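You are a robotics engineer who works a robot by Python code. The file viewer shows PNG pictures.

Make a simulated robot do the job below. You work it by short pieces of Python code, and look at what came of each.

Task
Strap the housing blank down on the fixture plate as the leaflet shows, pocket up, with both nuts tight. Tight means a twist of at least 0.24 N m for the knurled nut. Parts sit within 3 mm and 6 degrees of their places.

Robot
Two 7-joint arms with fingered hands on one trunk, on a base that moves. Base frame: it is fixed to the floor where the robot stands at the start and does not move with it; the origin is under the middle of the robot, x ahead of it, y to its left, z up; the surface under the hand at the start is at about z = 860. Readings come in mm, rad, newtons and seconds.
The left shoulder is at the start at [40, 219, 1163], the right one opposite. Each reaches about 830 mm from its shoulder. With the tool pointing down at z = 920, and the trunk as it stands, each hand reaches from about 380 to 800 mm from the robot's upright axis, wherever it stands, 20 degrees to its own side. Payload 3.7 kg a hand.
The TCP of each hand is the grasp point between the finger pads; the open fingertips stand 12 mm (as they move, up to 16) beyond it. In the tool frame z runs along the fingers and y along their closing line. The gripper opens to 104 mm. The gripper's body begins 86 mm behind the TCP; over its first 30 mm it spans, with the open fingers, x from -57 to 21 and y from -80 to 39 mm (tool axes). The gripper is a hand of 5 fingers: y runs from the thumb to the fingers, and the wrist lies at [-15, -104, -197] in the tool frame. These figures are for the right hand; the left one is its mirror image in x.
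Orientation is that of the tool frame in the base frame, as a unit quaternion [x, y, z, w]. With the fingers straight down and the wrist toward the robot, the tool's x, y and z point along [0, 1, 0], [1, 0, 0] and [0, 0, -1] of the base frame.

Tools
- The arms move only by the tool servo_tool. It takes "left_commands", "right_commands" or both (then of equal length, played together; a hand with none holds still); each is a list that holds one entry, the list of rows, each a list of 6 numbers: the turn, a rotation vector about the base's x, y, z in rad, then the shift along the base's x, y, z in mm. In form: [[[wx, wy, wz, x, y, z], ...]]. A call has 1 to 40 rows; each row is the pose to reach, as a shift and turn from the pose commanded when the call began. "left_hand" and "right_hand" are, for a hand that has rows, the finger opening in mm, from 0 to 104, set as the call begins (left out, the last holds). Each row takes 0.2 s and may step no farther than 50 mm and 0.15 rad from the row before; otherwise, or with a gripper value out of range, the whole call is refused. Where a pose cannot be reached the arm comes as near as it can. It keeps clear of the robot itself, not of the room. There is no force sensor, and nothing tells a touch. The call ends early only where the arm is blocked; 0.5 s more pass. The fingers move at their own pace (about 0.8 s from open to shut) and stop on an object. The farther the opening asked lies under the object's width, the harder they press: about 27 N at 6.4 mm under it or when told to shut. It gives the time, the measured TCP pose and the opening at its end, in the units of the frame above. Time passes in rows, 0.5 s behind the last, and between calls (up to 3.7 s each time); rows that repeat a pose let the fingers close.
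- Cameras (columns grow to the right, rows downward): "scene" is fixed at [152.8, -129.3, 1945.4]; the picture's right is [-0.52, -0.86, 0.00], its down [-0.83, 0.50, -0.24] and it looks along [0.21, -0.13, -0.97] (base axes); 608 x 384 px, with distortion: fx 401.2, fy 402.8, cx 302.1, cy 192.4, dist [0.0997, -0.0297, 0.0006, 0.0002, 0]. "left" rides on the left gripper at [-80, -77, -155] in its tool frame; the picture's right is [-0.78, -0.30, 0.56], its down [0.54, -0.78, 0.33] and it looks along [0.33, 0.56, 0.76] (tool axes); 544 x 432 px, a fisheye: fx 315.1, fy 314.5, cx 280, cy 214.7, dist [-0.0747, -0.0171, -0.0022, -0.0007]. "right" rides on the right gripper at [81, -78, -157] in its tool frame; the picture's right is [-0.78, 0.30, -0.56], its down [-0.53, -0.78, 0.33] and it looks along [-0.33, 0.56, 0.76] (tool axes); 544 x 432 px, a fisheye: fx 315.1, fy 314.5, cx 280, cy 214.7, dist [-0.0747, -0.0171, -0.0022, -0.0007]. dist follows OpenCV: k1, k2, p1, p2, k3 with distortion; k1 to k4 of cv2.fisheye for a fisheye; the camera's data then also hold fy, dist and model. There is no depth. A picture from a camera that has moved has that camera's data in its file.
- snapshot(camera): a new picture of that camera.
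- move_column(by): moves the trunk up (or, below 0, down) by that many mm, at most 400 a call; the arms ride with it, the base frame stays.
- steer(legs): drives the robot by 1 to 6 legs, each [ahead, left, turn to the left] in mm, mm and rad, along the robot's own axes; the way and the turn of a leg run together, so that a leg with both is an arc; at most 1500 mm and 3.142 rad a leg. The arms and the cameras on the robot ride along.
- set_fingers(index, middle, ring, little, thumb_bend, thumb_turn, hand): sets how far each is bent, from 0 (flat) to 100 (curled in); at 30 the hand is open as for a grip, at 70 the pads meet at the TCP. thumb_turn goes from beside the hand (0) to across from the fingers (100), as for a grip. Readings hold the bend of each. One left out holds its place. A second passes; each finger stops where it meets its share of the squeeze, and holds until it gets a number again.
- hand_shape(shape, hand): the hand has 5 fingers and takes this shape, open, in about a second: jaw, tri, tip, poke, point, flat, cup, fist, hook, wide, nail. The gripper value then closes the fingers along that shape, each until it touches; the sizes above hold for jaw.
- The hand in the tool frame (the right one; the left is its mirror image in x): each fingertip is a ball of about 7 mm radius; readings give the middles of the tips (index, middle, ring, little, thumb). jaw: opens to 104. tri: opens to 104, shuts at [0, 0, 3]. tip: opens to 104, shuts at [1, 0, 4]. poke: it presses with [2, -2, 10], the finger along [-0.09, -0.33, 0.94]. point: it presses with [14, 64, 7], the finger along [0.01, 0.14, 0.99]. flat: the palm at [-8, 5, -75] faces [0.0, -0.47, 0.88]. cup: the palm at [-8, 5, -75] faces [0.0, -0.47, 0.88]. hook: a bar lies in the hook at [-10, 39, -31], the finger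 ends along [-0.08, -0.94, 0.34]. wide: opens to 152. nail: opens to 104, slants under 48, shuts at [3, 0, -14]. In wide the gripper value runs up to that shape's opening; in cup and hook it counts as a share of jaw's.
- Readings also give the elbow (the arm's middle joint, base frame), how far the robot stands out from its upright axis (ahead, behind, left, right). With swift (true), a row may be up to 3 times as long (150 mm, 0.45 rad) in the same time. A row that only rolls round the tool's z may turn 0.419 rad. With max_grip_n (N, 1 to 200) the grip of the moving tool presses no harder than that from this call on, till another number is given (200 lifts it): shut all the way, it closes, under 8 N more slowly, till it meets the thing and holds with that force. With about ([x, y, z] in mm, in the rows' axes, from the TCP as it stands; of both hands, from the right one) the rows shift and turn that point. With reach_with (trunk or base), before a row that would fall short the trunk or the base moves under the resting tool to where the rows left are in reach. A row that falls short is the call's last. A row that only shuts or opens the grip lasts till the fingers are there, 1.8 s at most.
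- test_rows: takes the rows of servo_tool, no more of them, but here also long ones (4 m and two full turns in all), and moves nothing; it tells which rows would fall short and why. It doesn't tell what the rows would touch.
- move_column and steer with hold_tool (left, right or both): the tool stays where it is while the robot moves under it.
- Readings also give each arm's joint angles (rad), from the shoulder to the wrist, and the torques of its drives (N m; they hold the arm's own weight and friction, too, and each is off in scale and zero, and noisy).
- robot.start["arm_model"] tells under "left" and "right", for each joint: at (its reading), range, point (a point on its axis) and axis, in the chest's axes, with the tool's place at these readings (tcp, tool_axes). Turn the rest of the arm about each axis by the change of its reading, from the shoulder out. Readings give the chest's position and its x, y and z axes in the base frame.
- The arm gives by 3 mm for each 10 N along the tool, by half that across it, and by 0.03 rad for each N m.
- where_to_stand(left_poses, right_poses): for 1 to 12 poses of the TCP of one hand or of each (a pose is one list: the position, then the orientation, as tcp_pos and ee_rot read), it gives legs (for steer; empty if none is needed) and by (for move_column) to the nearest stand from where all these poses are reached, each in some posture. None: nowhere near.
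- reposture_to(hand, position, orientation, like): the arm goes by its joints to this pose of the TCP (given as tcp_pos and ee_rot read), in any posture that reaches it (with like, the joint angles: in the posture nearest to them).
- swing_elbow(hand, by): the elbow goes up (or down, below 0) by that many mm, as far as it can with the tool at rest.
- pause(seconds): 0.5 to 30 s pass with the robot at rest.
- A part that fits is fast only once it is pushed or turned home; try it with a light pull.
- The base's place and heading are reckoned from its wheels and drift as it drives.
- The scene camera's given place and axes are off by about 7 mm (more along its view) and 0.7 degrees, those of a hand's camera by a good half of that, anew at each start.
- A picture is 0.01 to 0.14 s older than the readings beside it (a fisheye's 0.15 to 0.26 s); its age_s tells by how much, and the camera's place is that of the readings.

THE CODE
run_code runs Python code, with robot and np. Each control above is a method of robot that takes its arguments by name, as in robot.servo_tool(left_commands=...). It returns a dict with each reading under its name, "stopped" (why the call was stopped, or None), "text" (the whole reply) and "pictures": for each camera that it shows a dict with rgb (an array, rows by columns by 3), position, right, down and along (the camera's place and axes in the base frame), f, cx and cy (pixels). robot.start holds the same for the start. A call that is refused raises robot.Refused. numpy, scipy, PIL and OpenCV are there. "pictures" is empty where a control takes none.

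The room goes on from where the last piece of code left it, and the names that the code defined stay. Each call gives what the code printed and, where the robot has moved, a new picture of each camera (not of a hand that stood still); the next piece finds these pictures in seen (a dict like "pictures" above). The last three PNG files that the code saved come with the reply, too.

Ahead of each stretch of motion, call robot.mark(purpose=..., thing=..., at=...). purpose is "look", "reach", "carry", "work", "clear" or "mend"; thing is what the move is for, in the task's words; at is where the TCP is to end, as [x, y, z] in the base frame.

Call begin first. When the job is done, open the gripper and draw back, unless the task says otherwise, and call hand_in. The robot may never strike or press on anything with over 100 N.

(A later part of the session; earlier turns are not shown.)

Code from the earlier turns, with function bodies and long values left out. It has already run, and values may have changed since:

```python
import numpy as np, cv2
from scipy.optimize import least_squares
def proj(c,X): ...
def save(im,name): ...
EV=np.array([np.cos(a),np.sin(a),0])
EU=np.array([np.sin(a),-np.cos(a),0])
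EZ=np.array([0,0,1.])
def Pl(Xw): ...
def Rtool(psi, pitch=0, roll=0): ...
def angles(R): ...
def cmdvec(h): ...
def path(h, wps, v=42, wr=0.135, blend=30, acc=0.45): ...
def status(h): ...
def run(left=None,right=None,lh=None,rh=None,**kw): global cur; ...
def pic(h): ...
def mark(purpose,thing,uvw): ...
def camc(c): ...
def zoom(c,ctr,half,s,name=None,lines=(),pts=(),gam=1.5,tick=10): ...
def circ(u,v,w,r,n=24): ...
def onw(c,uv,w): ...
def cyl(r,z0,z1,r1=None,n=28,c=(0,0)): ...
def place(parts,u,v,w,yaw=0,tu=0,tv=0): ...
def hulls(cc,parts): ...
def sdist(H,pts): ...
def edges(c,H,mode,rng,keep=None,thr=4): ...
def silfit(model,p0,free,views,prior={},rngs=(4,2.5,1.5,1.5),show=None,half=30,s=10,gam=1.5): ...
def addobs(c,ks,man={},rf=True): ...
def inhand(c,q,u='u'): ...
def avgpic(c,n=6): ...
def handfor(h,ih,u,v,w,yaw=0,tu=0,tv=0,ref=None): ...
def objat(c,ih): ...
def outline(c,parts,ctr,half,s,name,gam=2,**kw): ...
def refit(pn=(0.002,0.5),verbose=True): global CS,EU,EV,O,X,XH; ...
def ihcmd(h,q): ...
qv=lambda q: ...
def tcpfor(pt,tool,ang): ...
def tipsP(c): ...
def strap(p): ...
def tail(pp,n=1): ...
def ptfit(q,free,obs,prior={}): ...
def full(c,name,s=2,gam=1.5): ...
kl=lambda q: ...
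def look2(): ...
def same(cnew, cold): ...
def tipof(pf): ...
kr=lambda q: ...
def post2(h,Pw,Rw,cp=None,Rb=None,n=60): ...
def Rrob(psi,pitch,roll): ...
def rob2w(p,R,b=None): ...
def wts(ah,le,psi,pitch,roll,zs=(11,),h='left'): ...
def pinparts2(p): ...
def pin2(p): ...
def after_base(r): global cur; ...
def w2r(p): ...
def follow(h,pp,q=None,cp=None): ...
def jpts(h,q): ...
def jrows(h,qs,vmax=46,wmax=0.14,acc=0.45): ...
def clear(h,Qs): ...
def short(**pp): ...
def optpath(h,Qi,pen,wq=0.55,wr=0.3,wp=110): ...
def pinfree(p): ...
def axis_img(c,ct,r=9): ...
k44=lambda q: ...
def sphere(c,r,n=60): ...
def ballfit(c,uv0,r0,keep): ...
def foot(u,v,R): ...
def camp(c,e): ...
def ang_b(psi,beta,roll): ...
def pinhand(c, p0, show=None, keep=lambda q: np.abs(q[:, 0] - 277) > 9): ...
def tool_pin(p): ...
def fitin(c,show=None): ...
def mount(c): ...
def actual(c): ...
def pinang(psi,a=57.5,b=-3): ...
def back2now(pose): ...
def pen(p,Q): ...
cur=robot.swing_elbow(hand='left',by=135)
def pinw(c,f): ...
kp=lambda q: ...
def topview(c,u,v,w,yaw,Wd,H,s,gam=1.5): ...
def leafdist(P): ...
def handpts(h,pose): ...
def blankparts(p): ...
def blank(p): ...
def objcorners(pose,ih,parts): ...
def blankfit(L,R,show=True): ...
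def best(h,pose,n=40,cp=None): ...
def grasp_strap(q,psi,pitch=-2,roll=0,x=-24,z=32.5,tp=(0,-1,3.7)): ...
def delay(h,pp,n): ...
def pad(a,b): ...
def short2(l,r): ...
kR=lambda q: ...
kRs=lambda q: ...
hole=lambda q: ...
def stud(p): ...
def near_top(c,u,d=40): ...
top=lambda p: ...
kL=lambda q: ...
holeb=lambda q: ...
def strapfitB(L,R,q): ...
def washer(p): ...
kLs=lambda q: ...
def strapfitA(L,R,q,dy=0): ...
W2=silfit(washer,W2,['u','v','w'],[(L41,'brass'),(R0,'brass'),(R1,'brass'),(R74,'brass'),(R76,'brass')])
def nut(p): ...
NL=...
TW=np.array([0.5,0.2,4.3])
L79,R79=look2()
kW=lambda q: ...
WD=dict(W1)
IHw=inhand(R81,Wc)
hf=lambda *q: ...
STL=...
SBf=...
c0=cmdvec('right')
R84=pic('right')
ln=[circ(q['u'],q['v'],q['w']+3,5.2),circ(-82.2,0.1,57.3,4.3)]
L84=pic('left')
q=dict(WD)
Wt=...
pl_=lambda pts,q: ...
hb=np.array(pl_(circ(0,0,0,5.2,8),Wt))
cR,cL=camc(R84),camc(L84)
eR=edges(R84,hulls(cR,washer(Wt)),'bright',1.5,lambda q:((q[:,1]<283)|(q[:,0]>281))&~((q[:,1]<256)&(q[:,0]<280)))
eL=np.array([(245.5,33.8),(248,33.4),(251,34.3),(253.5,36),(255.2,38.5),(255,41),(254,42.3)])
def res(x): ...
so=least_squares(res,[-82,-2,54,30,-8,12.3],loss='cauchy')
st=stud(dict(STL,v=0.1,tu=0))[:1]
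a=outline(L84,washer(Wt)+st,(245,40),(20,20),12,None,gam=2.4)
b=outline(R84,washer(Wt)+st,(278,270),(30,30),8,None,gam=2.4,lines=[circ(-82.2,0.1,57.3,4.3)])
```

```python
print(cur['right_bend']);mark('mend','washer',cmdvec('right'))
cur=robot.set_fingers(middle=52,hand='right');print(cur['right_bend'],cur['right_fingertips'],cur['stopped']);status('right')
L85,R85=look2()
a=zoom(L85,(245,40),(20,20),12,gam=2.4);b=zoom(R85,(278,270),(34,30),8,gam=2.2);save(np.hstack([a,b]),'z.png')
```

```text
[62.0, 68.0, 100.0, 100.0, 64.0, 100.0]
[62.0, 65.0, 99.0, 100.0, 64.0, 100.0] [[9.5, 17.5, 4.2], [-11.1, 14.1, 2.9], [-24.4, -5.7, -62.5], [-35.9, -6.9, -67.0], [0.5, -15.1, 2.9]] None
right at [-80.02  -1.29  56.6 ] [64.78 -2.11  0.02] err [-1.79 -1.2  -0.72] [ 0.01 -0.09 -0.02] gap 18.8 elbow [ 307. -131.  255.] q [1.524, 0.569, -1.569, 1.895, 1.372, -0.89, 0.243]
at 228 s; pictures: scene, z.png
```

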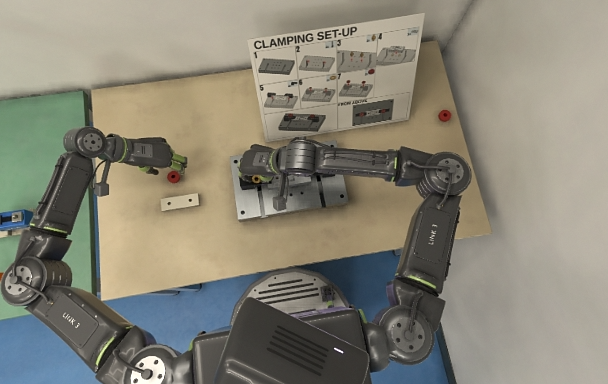

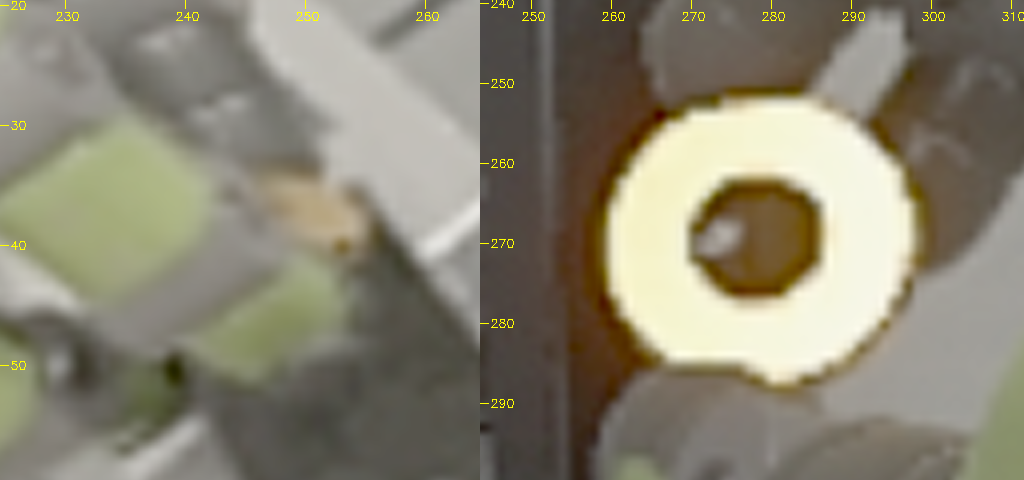

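```python
cur=robot.set_fingers(middle=44,hand='right');print(cur['right_bend'],cur['right_fingertips'],cur['stopped'],cur['time_s']);status('right')
L86,R86=look2()
a=zoom(L86,(245,40),(20,20),12,gam=2.4);b=zoom(R86,(282,262),(40,40),6,gam=2.2);save(np.hstack([a,b]),'z.png')
```

```text
[62.0, 58.0, 99.0, 100.0, 64.0, 100.0] [[9.5, 17.5, 4.2], [-11.2, 23.0, 2.9], [-24.4, -5.7, -62.5], [-35.9, -6.9, -67.0], [0.5, -15.1, 2.9]] None 228.5
right at [-80.02  -1.29  56.6 ] [64.78 -2.11  0.02] err [-1.79 -1.2  -0.72] [ 0.01 -0.09 -0.02] gap 18.8 elbow [ 307. -131.  255.] q [1.524, 0.569, -1.569, 1.895, 1.372, -0.89, 0.243]
at 229 s; pictures: scene, z.png
```

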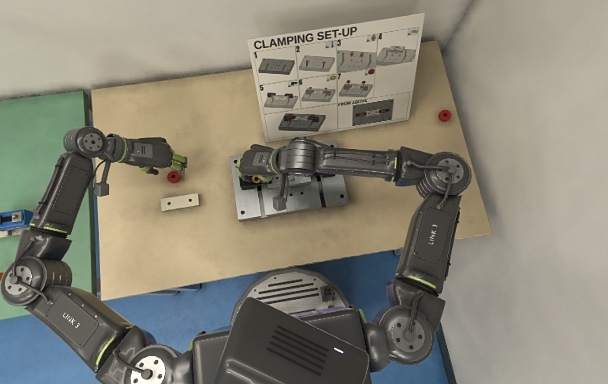

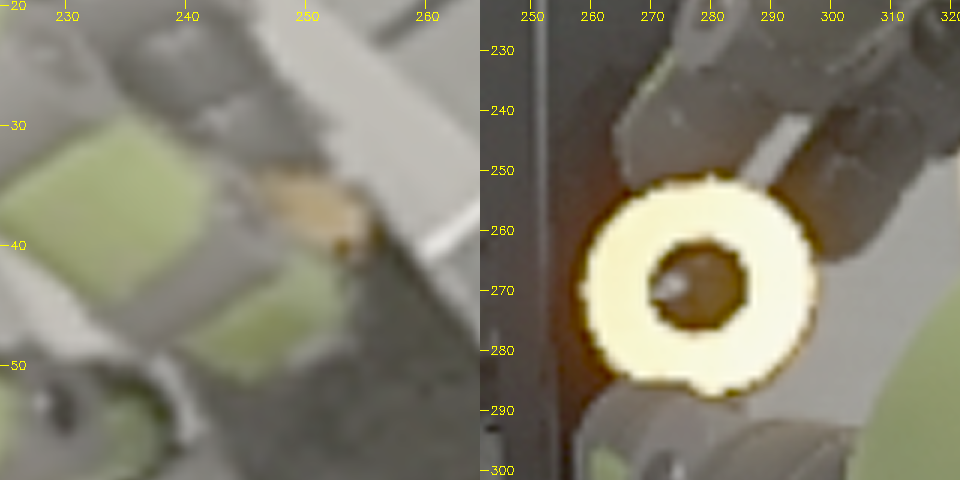

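```python
c0=cmdvec('right')
run(right=[c0+[0,1.2,1.0,0,0,0],c0+[0,2.4,1.8,0,0,0],c0+[0,2.6,1.8,0,0,0]]);print(cur['right_bend'],cur['right_fingertips'])
L87,R87=look2()
a=zoom(L87,(245,40),(20,20),12,gam=2.4);b=zoom(R87,(278,268),(36,30),8,gam=2.2);save(np.hstack([a,b]),'z.png')
```

```text
t 229.2 rows 3 stopped None
["right joints allow a turn about the tool's z of: [2.793, -2.967]"]
right at [-79.5    1.89  57.4 ] [64.78 -2.06  0.12] err [-1.27 -0.61 -1.72] [-0.11 -0.08 -0.02] gap 18.9 elbow [ 307. -131.  255.] q [1.525, 0.567, -1.567, 1.888, 1.379, -0.894, 0.234]
[62.0, 58.0, 99.0, 100.0, 64.0, 100.0] [[9.5, 17.5, 4.2], [-11.2, 23.0, 2.9], [-24.4, -5.7, -62.5], [-35.9, -6.9, -67.0], [1.0, -16.7, 3.0]]
at 229 s; pictures: scene, z.png
```

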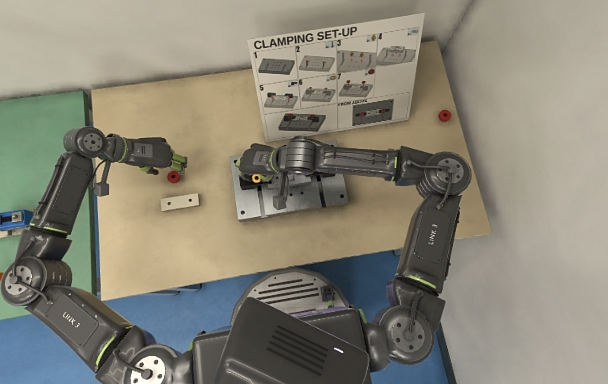

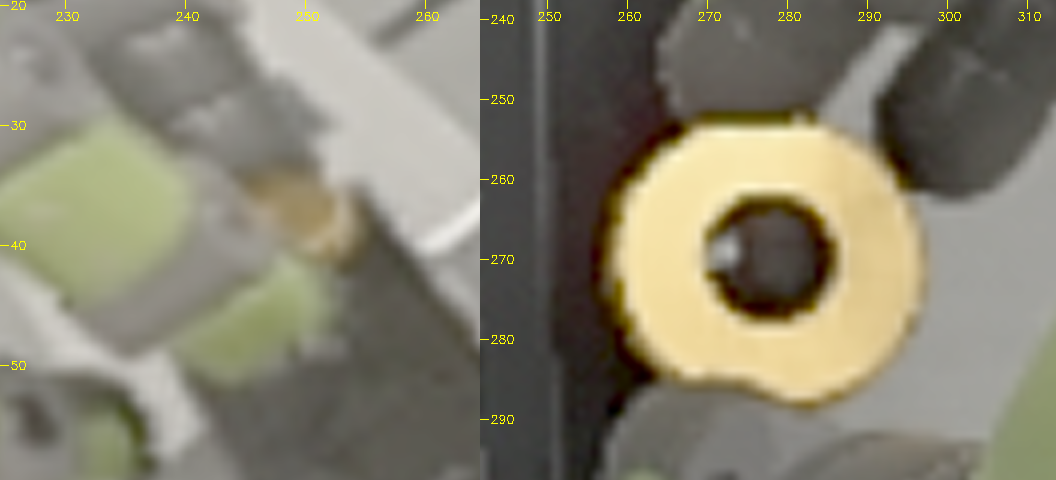

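```python
def wfit(R,L,q0,eL=None):
    addobs(R,['FL','fl','fc'],{},rf=False);refit(verbose=False);cR=camc(R);cL=camc(L84);q=dict(q0);q.update(t=3.2,R=12.2)
    for rng in(3,2,1.5):
        eR=edges(R,hulls(cR,washer(q)),'brass',rng,lambda p:((p[:,1]<282)|(p[:,0]>281))&~((p[:,1]<257)&(p[:,0]<284)))
        d=dict(L);eLL=edges(d,hulls(cL,washer(q)),'brass',rng,lambda p:(p[:,0]>249)&(p[:,1]<41),thr=2)
        def res(x):
            p=dict(q);p.update(zip(['u','v','w','tu','tv'],x));return np.r_[sdist(hulls(cR,washer(p)),eR)/0.8,sdist(hulls(cL,washer(p)),eLL)/0.8,(x[2]-q0['w'])/2]
        so=least_squares(res,[q[k] for k in('u','v','w','tu','tv')],loss='cauchy');q.update(zip(['u','v','w','tu','tv'],so.x))
    print(so.x,len(eR),len(eLL),'hand',Pl(actual(R)[0]));print(np.round(pl_(circ(0,0,0,5.2,4),q),1).tolist())
    st=stud(dict(STL,v=0.1,tu=0))[:1];L2=dict(L84);a=zoom(L,(245,40),(20,20),12,gam=2.4)
    for h in hulls(cL,washer(q)+st):cv2.polylines(a,[np.round(((h[0]-[225,20]+.5)*12-.5)*16).astype(np.int32)],True,(0,255,255),1,cv2.LINE_AA,4)
    b=outline(R,washer(q),(278,270),(30,30),8,None,gam=2.6,lines=[circ(-82.2,0.1,57.3,4.3),pl_(circ(0,0,3.2,5.2),q)]);save(np.hstack([a,b]),'z.png');return q
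q=dict(Wt);q.update(v=0.3,w=55,tu=28,tv=-7);Wt2=wfit(R87,L87,q);M=np.c_[EU,EV,EZ]
```

```text
[-81.47  -0.95  55.33  30.16  -8.44] 94 12 hand [-79.36   1.27  56.94]
[[-76.3, -1.1, 56.1], [-81.7, 3.6, 57.9], [-86.6, -0.7, 54.6], [-81.3, -5.4, 52.7], [-76.3, -1.1, 56.1]]
at 229 s; pictures: z.png
```

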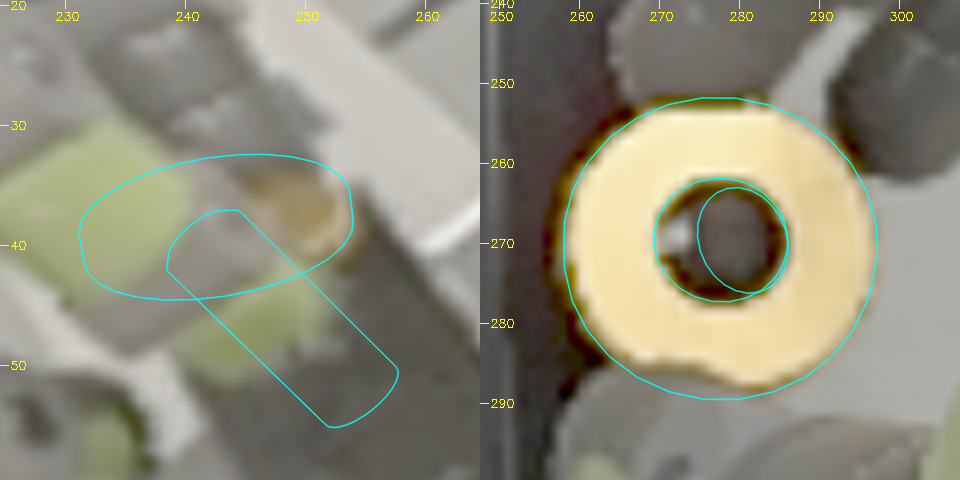

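```python
c0=cmdvec('right')
run(right=[c0+[-0.2,1.0,0.4,0,0,0],c0+[-0.4,2.0,0.7,0,0,0],c0+[-0.4,2.0,0.7,0,0,0]]);print(cur['right_bend'],cur['right_fingertips'])
L88,R88=look2();q=dict(Wt2);q.update(v=0,w=55.8,tu=20);Wt3=wfit(R88,L88,q);M=np.c_[EU,EV,EZ]
zoom(R88,(278,268),(36,30),12,'z2.png',gam=2.8);
```

```text
t 229.9 rows 3 stopped None
["right joints allow a turn about the tool's z of: [2.793, -2.967]"]
right at [-80.97   4.25  58.24] [64.79 -2.06  0.12] err [-2.38 -0.3  -1.52] [-0.11 -0.08 -0.02] gap 19.3 elbow [ 307. -129.  254.] q [1.525, 0.564, -1.564, 1.876, 1.388, -0.894, 0.225]
[62.0, 58.0, 99.0, 100.0, 64.0, 100.0] [[9.5, 17.5, 4.2], [-11.2, 23.0, 2.9], [-24.4, -5.7, -62.5], [-35.9, -6.9, -67.0], [1.3, -15.5, 2.5]]
[-82.09   0.02  56.3   16.99  -7.87] 94 15 hand [-79.89   2.92  58.4 ]
[[-76.9, -0.1, 57.0], [-82.2, 5.0, 57.8], [-87.2, 0.1, 55.6], [-82.0, -4.9, 54.8], [-76.9, -0.1, 57.0]]
z2.png x0,y0,s 242 238 12
at 230 s; pictures: scene, z.png, z2.png
```

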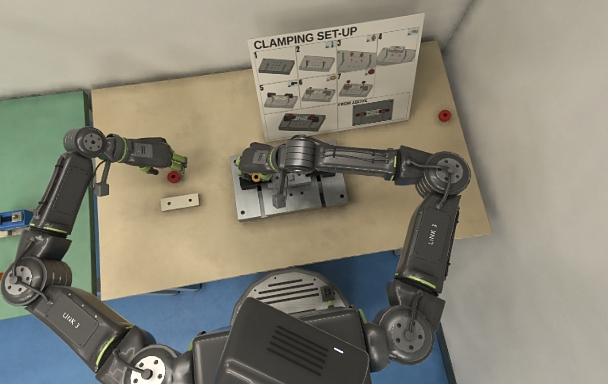

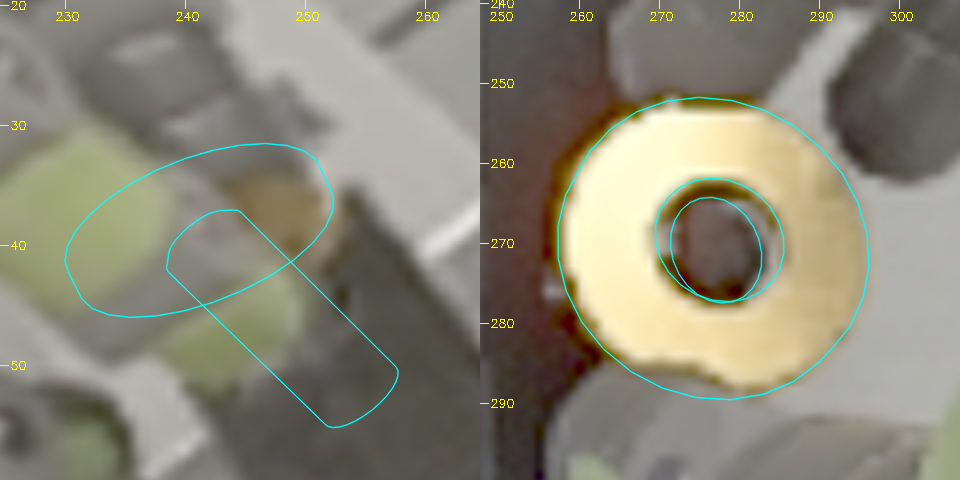

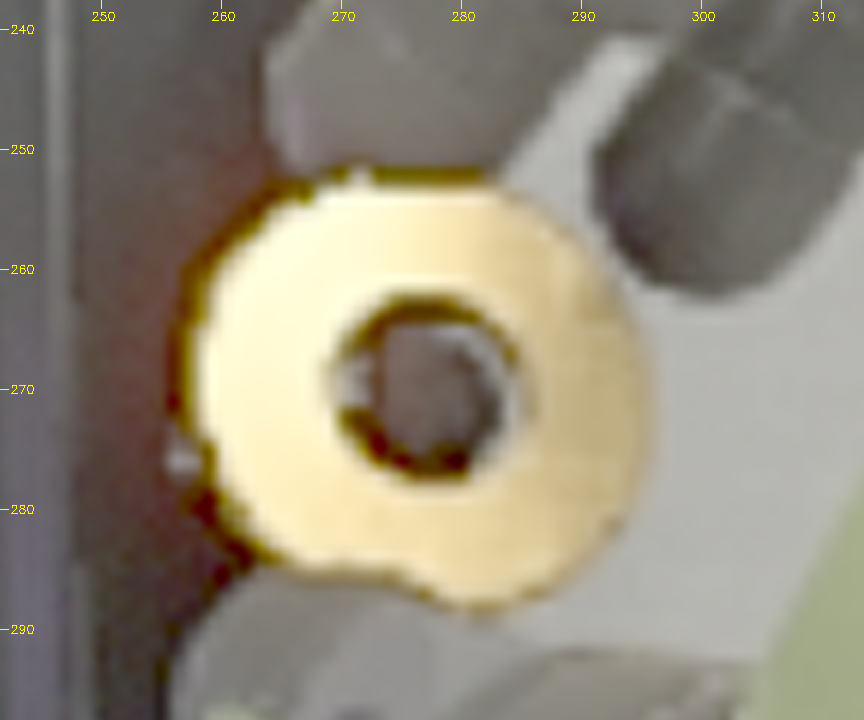

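```python
c0=cmdvec('right');mark('work','washer',c0+[0,0,-6,0,0,0])
run(right=[c0+[0,0.4,-1.5,0,0,0],c0+[0,0.6,-3.5,0,0,0],c0+[0,0.6,-5.5,0,0,0],c0+[0,0.6,-5.5,0,0,0]]);print(cur['right_bend'],cur['right_fingertips'])
L89,R89=look2();q=dict(Wt3);q.update(v=0,w=51,tu=10,tv=-5);Wt4=wfit(R89,L89,q);M=np.c_[EU,EV,EZ]
zoom(R89,(278,268),(36,30),12,'z2.png',gam=2.8);
```

```text
t 231.2 rows 4 stopped None
["right joints allow a turn about the tool's z of: [2.793, -2.967]"]
right at [-79.95   5.24  56.22] [64.79 -2.11  0.02] err [-1.38  0.12  1.98] [ 0.01 -0.09 -0.02] gap 19.5 elbow [ 307. -128.  254.] q [1.518, 0.562, -1.567, 1.873, 1.379, -0.888, 0.222]
[62.0, 53.0, 99.0, 100.0, 63.0, 100.0] [[9.5, 17.5, 4.2], [-10.9, 29.1, 3.6], [-24.4, -5.7, -62.5], [-35.9, -6.9, -67.0], [1.3, -15.5, 2.5]]
[-82.34   0.26  56.23  51.56  40.96] 84 8 hand [-79.99   4.41  55.4 ]
[[-78.3, 1.8, 53.3], [-80.8, 3.6, 59.9], [-86.3, -1.2, 59.2], [-83.8, -3.1, 52.5], [-78.3, 1.8, 53.3]]
z2.png x0,y0,s 242 238 12
at 231 s; pictures: scene, right, z.png, z2.png
```

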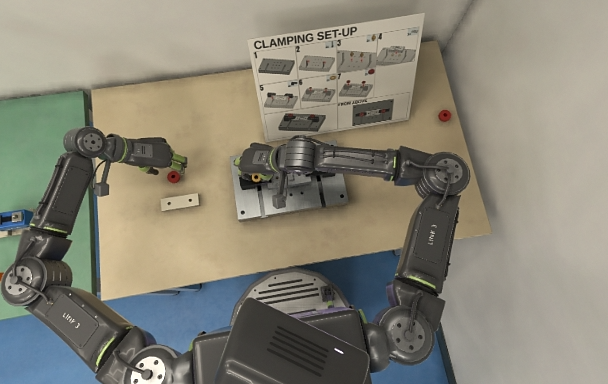

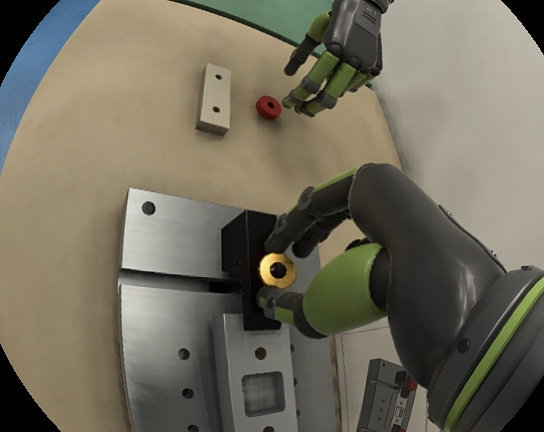

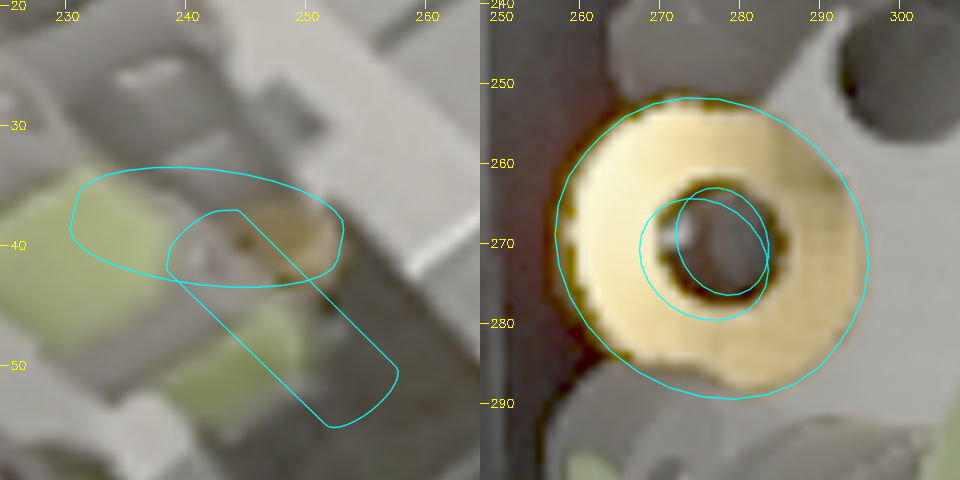

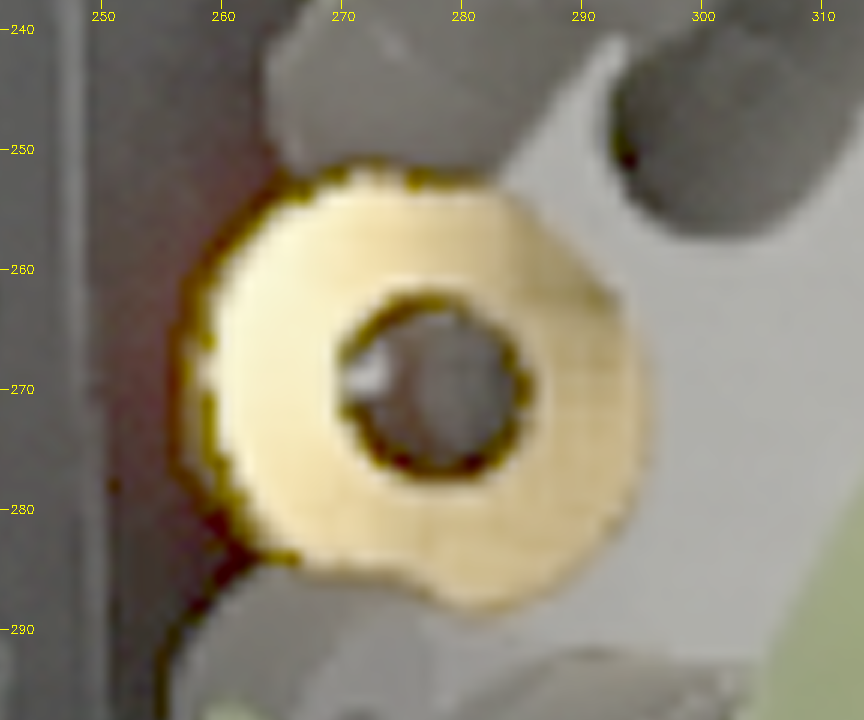

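```python
c0=cmdvec('right');mark('clear','washer',c0)
run(right=[c0+[0,0,2.5,0,0,0]]*2,rh=36);print(cur['right_bend'],cur['right_fingertips'])
L90,R90=look2()
a=zoom(L90,(248,42),(20,20),12,gam=2.4);b=zoom(R90,(272,272),(36,30),8,gam=2.6);save(np.hstack([a,b]),'z.png')
```

```text
t 232.1 rows 2 stopped None
["right joints allow a turn about the tool's z of: [2.793, -2.967]"]
right at [-79.57   5.69  56.59] [64.8  -2.11  0.02] err [-1.01  0.58 -0.12] [ 0.01 -0.09 -0.02] gap 34.7 elbow [ 307. -128.  253.] q [1.518, 0.562, -1.566, 1.873, 1.381, -0.89, 0.222]
[58.0, 53.0, 98.0, 99.0, 58.0, 100.0] [[8.9, 23.0, 4.1], [-10.2, 27.9, 2.7], [-25.1, -6.3, -59.5], [-35.6, -7.2, -66.4], [0.9, -23.1, 2.2]]
at 232 s; pictures: scene, right, z.png
```

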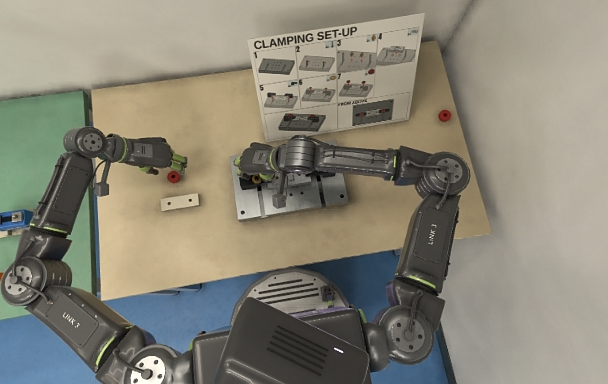

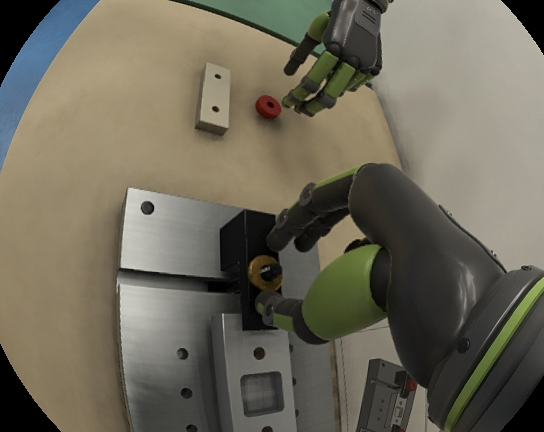

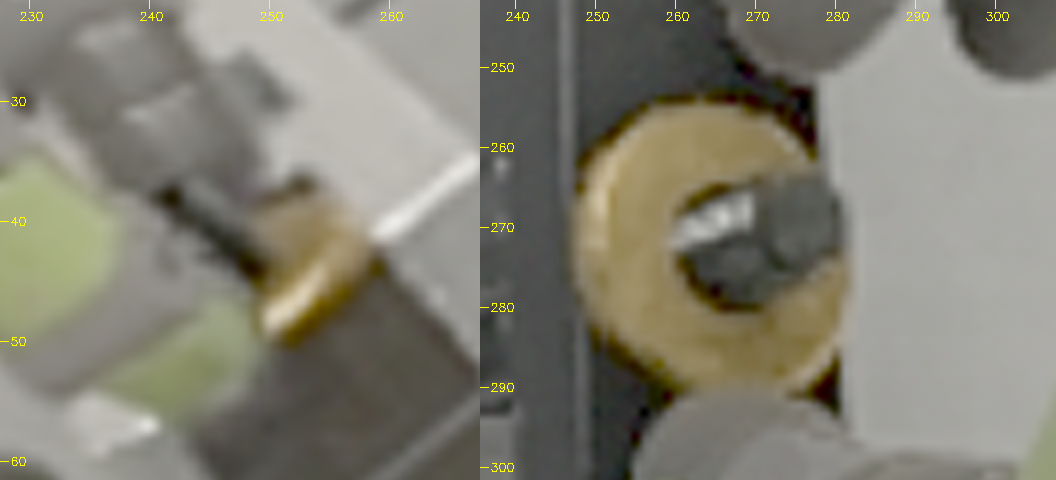

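```python
addobs(R90,['FL','fl','fc'],{},rf=False);refit(verbose=False);M=np.c_[EU,EV,EZ]
q=dict(WD);q.update(u=-82.2,v=0.1,w=42,t=3.2,R=12.3,tu=0,tv=0)
silfit(washer,q,['u','v','w'],[(R90,'brass',lambda p:(p[:,1]<285)&(p[:,0]<276))],prior={'w':1},show='z.png',half=30,s=10,gam=2.4)
SBf=silfit(strap,SBf,['u','v','yaw'],[(R90,'dark',lambda q:(q[:,1]<225)|(q[:,0]<240)&(q[:,1]<275)|(q[:,1]>322))])
NL=silfit(nut,NL,['u','v'],[(L84,'red'),(L79,'red'),(R90,'red')])
cr=cmdvec('right');gW2=tcpfor((W2['u'],W2['v'],-18.7),TW,(38,-2,0))-[-1.5,-0.5,-0.8,0,0,0]
ppr=path('right',[dict(p=cr+[0,0,36,0,0,0],v=25),(80,-30,96,55,-2,0),(370,-32,55,40,-2,0),dict(p=gW2+[0,0,22,0,0,0],v=25)],blend=30)
p_,Ra=actual(L84);el=Pl(p_)-cmdvec('left')[:3];print(el)
TN=np.array([-0.3,0.3,4.0])
gNL=tcpfor((NL['u'],NL['v'],-26.3),TN,(-92,-2,0));gNL[:3]-=el
ppl=path('left',[gNL],v=16);ppl=delay('left',ppl,len(ppr)-len(ppl))
print(len(ppr),short2(ppl,np.vstack([ppr,[gW2]])))
for o in follow('right',np.vstack([ppr,[gW2]]))[::3]:print(np.round(o[0],2),round(o[1],3),np.round(o[2]),np.round(o[3]))
```

```text
{'u': (-86.63, 0.95), 'v': (7.19, 1.71), 'w': (30.2, 2.99)} n [66] med 0.36
{'u': (-81.53, 0.04), 'v': (0.29, 0.07), 'yaw': (-0.44, 0.12)} n [275] med 0.1
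{'u': (-310.06, 0.06), 'v': (65.85, 0.09)} n [146, 149, 55] med 0.52
[ 0.18  0.68 -0.66]
17 ['every row is in reach']
[ 1.52  0.57 -1.56  1.87  1.4  -0.89  0.21] 0.0 [ 305. -128.  257.] [ 29. -29. 255.]
[ 1.58  0.79 -1.52  2.02  1.47 -0.95  0.2 ] 0.0 [ 361. -168.  273.] [ 92. -51. 287.]
[ 1.56  1.18 -1.5   2.15  1.58 -0.94  0.03] 0.0 [ 435. -268.  270.] [207. -84. 285.]
[ 1.51  1.47 -1.51  2.04  1.77 -0.92 -0.33] 0.0 [ 461. -354.  268.] [322. -96. 268.]
[ 1.47  1.6  -1.53  1.78  1.98 -0.94 -0.7 ] 0.0 [ 465. -397.  270.] [ 436. -106.  250.]
[ 1.4   1.59 -1.61  1.59  2.12 -0.87 -0.93] 0.0 [ 465. -394.  267.] [ 489. -108.  206.]
at 232 s; pictures: scene, z.png
```

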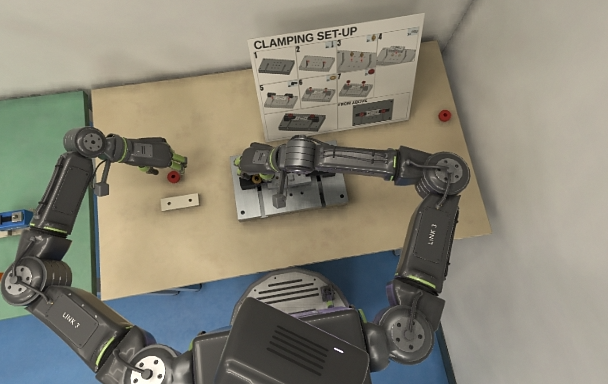

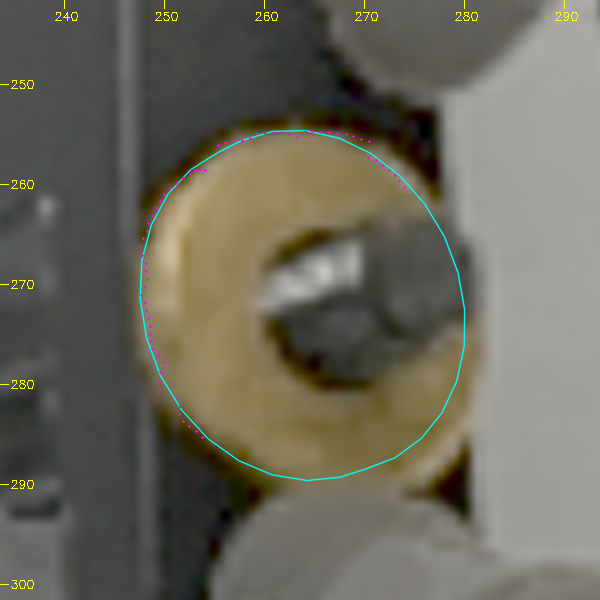

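```python
mark('reach','washer',gW2)
run(left=tail(ppl),right=tail(ppr),lh=48,rh=40)
L91,R91=look2();addobs(L91,['FL','BL','bc'],{},rf=False);refit(verbose=False);M=np.c_[EU,EV,EZ]
q=dict(W2);q.update(R=12.4,t=3.0,w=-19.6)
Wb=silfit(washer,q,['u','v'],[(R91,'brass',lambda p:p[:,1]<298)],show='z.png',half=40,s=9,gam=2);p_,Ra=actual(R91);er=Pl(p_)-cmdvec('right')[:3];print(er)
Nn=silfit(nut,NL,['u','v'],[(L91,'red',lambda p:p[:,1]<290)],show='z2.png',half=56,s=8,gam=2);print(inhand(L91,Nn)[0],L91['tips'][[0,1,4]])
```

```text
t 236.5 rows 18 stopped None
["left joints allow a turn about the tool's z of: [1.92, -3.84]", "right joints allow a turn about the tool's z of: [3.316, -2.443]"]
left at [-310.8    66.13  -20.62] [-92.14  -2.2    0.09] err [-0.14  0.64  1.03] [ 0.08 -0.21 -0.14] gap 48.6 elbow [-517. -194.  201.] q [1.208, 0.869, -1.299, 1.274, 2.018, -1.288, -1.344]
right at [410.29 -30.32   7.68] [37.99 -1.92 -0.29] err [-1.44 -0.45 -0.71] [ 0.12 -0.28 -0.01] gap 40.4 elbow [ 469. -393.  267.] q [1.258, 1.597, -1.487, 1.6, 2.114, -0.85, -0.93]
{'u': (408.74, 0.07), 'v': (-28.35, 0.07)} n [132] med 0.2
[-0.65 -1.    1.12]
{'u': (-309.02, 0.08), 'v': (64.9, 0.08)} n [160] med 0.29
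[ 0.38  0.6  14.82] [[ -8.7  31.3   3.2]
 [  8.2  31.6   3.5]
 [ -0.5 -32.7   3. ]]
at 237 s; pictures: scene, right, left, z.png, z2.png
```

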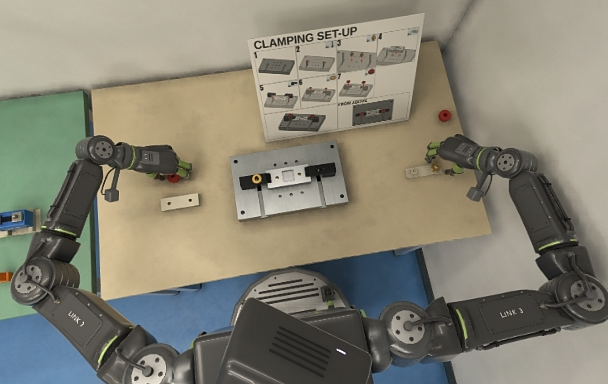

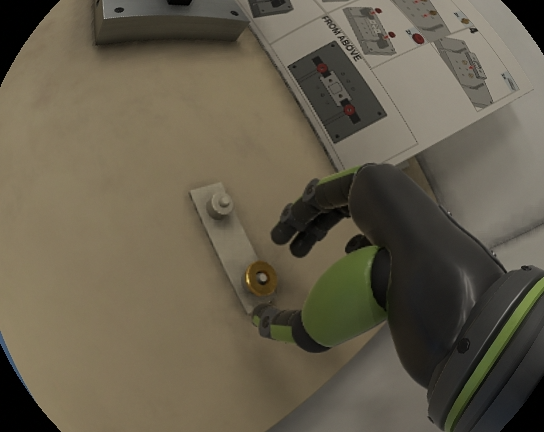

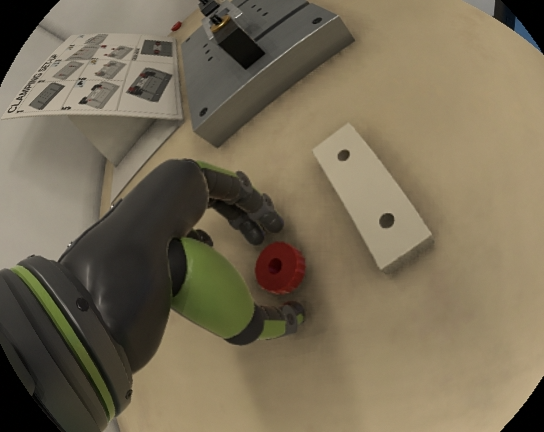

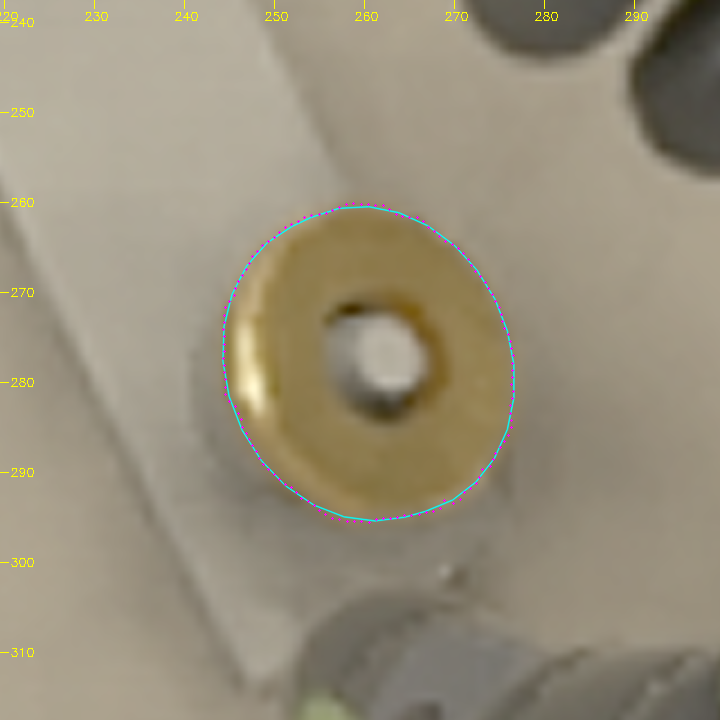

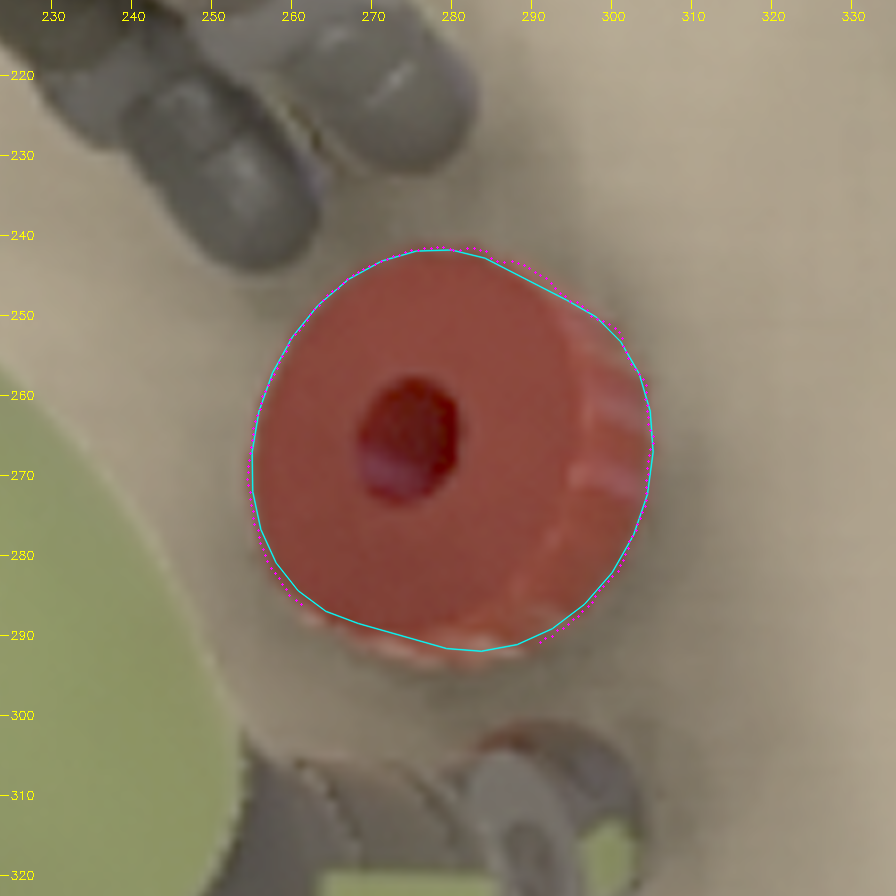

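```python
import inspect
print(status() if callable(status) else status)
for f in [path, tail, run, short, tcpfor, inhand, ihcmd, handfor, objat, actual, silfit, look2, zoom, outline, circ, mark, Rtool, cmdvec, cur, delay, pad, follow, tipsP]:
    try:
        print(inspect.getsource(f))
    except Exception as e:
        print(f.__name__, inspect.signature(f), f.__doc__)
print(TW, TN, er, Wb)
```

```text
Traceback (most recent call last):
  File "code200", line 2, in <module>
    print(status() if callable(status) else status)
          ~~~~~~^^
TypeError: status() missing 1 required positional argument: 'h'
at 237 s; pictures: none, as the robot has not moved
```

```python
import inspect
for h in ['left','right']:
    print(status(h))
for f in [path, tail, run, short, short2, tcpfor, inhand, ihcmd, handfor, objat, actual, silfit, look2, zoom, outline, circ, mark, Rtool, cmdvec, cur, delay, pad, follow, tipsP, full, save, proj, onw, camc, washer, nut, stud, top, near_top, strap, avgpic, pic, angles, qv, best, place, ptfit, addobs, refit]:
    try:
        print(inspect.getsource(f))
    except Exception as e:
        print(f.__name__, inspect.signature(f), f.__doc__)
print(TW, TN, er, Wb)
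```

```text
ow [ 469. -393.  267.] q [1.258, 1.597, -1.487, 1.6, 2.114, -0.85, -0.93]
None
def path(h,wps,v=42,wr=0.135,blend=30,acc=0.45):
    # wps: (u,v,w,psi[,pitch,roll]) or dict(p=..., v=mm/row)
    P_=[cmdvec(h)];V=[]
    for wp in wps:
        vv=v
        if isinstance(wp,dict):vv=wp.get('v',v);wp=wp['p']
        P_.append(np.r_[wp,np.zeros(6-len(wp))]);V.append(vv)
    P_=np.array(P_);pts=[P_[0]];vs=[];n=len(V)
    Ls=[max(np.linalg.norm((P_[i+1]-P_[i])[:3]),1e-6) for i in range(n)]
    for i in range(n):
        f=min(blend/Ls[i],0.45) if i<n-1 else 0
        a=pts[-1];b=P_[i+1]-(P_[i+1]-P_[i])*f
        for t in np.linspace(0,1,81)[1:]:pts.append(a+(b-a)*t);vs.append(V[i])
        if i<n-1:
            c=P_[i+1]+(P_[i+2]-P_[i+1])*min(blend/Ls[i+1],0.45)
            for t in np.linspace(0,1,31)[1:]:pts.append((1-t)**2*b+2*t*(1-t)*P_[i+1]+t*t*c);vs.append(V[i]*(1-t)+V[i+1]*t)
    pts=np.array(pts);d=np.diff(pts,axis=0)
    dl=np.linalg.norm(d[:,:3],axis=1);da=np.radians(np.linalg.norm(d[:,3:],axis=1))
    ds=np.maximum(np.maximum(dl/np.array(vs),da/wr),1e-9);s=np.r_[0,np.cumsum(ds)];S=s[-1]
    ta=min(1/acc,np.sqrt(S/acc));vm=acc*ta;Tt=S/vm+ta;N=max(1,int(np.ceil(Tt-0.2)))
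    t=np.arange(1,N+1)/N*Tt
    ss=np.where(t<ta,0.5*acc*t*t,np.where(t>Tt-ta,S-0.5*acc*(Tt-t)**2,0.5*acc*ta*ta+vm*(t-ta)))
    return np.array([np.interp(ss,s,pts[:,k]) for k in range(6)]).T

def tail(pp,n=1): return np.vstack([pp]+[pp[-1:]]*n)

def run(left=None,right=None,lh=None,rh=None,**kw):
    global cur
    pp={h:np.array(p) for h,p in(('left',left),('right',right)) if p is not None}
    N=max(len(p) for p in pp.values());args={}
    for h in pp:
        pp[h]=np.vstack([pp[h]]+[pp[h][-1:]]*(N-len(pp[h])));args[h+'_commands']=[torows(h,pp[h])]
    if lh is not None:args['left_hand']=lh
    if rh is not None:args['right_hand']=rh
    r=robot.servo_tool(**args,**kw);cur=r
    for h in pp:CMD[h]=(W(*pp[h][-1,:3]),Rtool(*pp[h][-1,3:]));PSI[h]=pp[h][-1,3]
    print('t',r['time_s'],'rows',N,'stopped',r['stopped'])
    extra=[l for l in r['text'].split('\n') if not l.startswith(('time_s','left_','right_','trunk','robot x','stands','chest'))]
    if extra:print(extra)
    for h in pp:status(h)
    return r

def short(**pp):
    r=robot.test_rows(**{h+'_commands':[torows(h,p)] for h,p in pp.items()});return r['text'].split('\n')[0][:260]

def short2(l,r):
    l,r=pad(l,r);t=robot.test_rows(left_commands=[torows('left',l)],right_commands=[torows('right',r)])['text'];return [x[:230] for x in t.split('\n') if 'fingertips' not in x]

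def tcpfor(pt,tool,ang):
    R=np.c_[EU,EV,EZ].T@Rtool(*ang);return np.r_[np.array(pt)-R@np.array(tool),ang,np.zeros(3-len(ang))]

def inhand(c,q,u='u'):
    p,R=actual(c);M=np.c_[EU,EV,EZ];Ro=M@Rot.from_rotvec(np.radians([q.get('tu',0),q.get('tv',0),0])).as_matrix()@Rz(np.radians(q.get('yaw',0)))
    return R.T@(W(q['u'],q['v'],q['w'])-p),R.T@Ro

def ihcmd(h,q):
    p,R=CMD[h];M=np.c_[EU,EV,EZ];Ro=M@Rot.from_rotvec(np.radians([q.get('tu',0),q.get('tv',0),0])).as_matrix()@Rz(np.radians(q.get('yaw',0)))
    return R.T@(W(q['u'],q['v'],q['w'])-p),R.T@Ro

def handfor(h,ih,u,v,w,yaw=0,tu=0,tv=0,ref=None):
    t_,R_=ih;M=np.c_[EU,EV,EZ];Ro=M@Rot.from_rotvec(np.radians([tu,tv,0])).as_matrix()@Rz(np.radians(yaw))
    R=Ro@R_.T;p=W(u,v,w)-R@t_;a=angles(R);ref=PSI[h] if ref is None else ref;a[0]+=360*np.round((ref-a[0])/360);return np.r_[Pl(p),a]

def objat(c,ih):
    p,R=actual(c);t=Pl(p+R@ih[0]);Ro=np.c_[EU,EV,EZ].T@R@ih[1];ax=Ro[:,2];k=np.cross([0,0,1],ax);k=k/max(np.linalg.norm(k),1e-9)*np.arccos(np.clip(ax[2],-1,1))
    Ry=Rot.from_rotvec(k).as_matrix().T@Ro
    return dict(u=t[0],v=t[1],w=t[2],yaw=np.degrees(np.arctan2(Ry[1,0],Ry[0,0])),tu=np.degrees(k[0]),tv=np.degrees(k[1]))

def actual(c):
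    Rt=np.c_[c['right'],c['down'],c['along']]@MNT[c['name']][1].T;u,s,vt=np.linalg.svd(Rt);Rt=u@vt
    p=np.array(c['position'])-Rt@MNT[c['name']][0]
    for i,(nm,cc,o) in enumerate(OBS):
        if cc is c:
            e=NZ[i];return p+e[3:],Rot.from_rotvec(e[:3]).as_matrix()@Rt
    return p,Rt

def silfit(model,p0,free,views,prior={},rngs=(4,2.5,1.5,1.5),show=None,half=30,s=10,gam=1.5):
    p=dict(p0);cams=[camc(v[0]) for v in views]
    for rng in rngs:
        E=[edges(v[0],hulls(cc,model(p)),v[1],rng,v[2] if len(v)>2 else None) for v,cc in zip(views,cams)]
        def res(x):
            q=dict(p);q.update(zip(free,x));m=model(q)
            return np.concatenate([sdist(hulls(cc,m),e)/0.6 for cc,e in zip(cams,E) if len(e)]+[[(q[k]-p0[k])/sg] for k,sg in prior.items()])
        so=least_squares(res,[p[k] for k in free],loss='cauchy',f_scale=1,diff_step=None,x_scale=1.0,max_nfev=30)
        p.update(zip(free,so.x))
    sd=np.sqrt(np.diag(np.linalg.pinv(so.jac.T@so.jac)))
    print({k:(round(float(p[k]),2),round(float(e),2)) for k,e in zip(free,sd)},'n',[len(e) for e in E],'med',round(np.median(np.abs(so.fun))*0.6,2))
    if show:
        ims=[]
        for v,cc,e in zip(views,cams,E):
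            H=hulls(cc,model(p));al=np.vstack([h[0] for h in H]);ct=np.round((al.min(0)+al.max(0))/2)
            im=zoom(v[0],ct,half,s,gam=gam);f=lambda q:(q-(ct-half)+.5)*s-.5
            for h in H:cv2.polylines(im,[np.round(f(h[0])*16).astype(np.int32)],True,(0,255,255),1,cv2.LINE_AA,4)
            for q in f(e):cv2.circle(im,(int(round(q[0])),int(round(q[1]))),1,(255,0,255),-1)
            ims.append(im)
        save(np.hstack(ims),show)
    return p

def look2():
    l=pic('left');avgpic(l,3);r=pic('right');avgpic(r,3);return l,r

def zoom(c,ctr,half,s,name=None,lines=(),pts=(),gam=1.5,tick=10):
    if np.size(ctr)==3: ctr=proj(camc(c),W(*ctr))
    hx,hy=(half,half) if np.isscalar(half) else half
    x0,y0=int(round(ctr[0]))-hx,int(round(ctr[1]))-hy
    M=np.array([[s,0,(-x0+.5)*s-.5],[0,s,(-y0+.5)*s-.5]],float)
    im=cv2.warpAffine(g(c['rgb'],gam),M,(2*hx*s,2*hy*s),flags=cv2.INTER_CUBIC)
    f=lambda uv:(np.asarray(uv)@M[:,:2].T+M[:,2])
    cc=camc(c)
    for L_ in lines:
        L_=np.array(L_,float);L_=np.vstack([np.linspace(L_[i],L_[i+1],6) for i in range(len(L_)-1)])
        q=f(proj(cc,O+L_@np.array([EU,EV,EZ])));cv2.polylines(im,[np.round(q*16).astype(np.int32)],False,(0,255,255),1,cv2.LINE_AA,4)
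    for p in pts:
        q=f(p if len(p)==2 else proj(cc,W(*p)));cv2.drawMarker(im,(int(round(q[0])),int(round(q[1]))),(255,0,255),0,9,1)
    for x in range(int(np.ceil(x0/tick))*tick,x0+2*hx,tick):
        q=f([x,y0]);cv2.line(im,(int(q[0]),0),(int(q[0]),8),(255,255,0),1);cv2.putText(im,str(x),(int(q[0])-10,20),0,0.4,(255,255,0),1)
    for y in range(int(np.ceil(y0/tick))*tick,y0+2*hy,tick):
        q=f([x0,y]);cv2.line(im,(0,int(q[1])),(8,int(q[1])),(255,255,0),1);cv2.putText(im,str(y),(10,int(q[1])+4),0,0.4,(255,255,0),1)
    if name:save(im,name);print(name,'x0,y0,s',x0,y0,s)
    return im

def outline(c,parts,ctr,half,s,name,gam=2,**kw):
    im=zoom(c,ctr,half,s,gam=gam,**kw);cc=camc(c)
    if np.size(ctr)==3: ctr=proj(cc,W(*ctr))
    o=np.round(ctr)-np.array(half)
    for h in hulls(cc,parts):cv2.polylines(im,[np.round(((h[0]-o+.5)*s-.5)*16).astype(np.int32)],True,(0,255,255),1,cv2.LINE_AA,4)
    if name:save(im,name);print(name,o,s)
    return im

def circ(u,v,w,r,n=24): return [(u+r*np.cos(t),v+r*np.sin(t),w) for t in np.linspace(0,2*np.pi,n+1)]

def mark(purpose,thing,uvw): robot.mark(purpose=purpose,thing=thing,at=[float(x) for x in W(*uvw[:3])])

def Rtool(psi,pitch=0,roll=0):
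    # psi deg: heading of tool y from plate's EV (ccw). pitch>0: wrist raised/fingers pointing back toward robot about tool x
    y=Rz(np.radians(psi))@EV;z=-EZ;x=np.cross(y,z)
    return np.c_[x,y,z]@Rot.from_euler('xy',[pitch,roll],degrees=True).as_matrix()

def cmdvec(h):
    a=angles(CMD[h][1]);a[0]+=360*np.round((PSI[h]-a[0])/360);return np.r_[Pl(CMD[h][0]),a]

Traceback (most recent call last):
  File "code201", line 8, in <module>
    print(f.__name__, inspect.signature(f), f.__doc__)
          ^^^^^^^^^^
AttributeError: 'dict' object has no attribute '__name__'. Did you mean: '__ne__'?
at 237 s; pictures: none, as the robot has not moved
```

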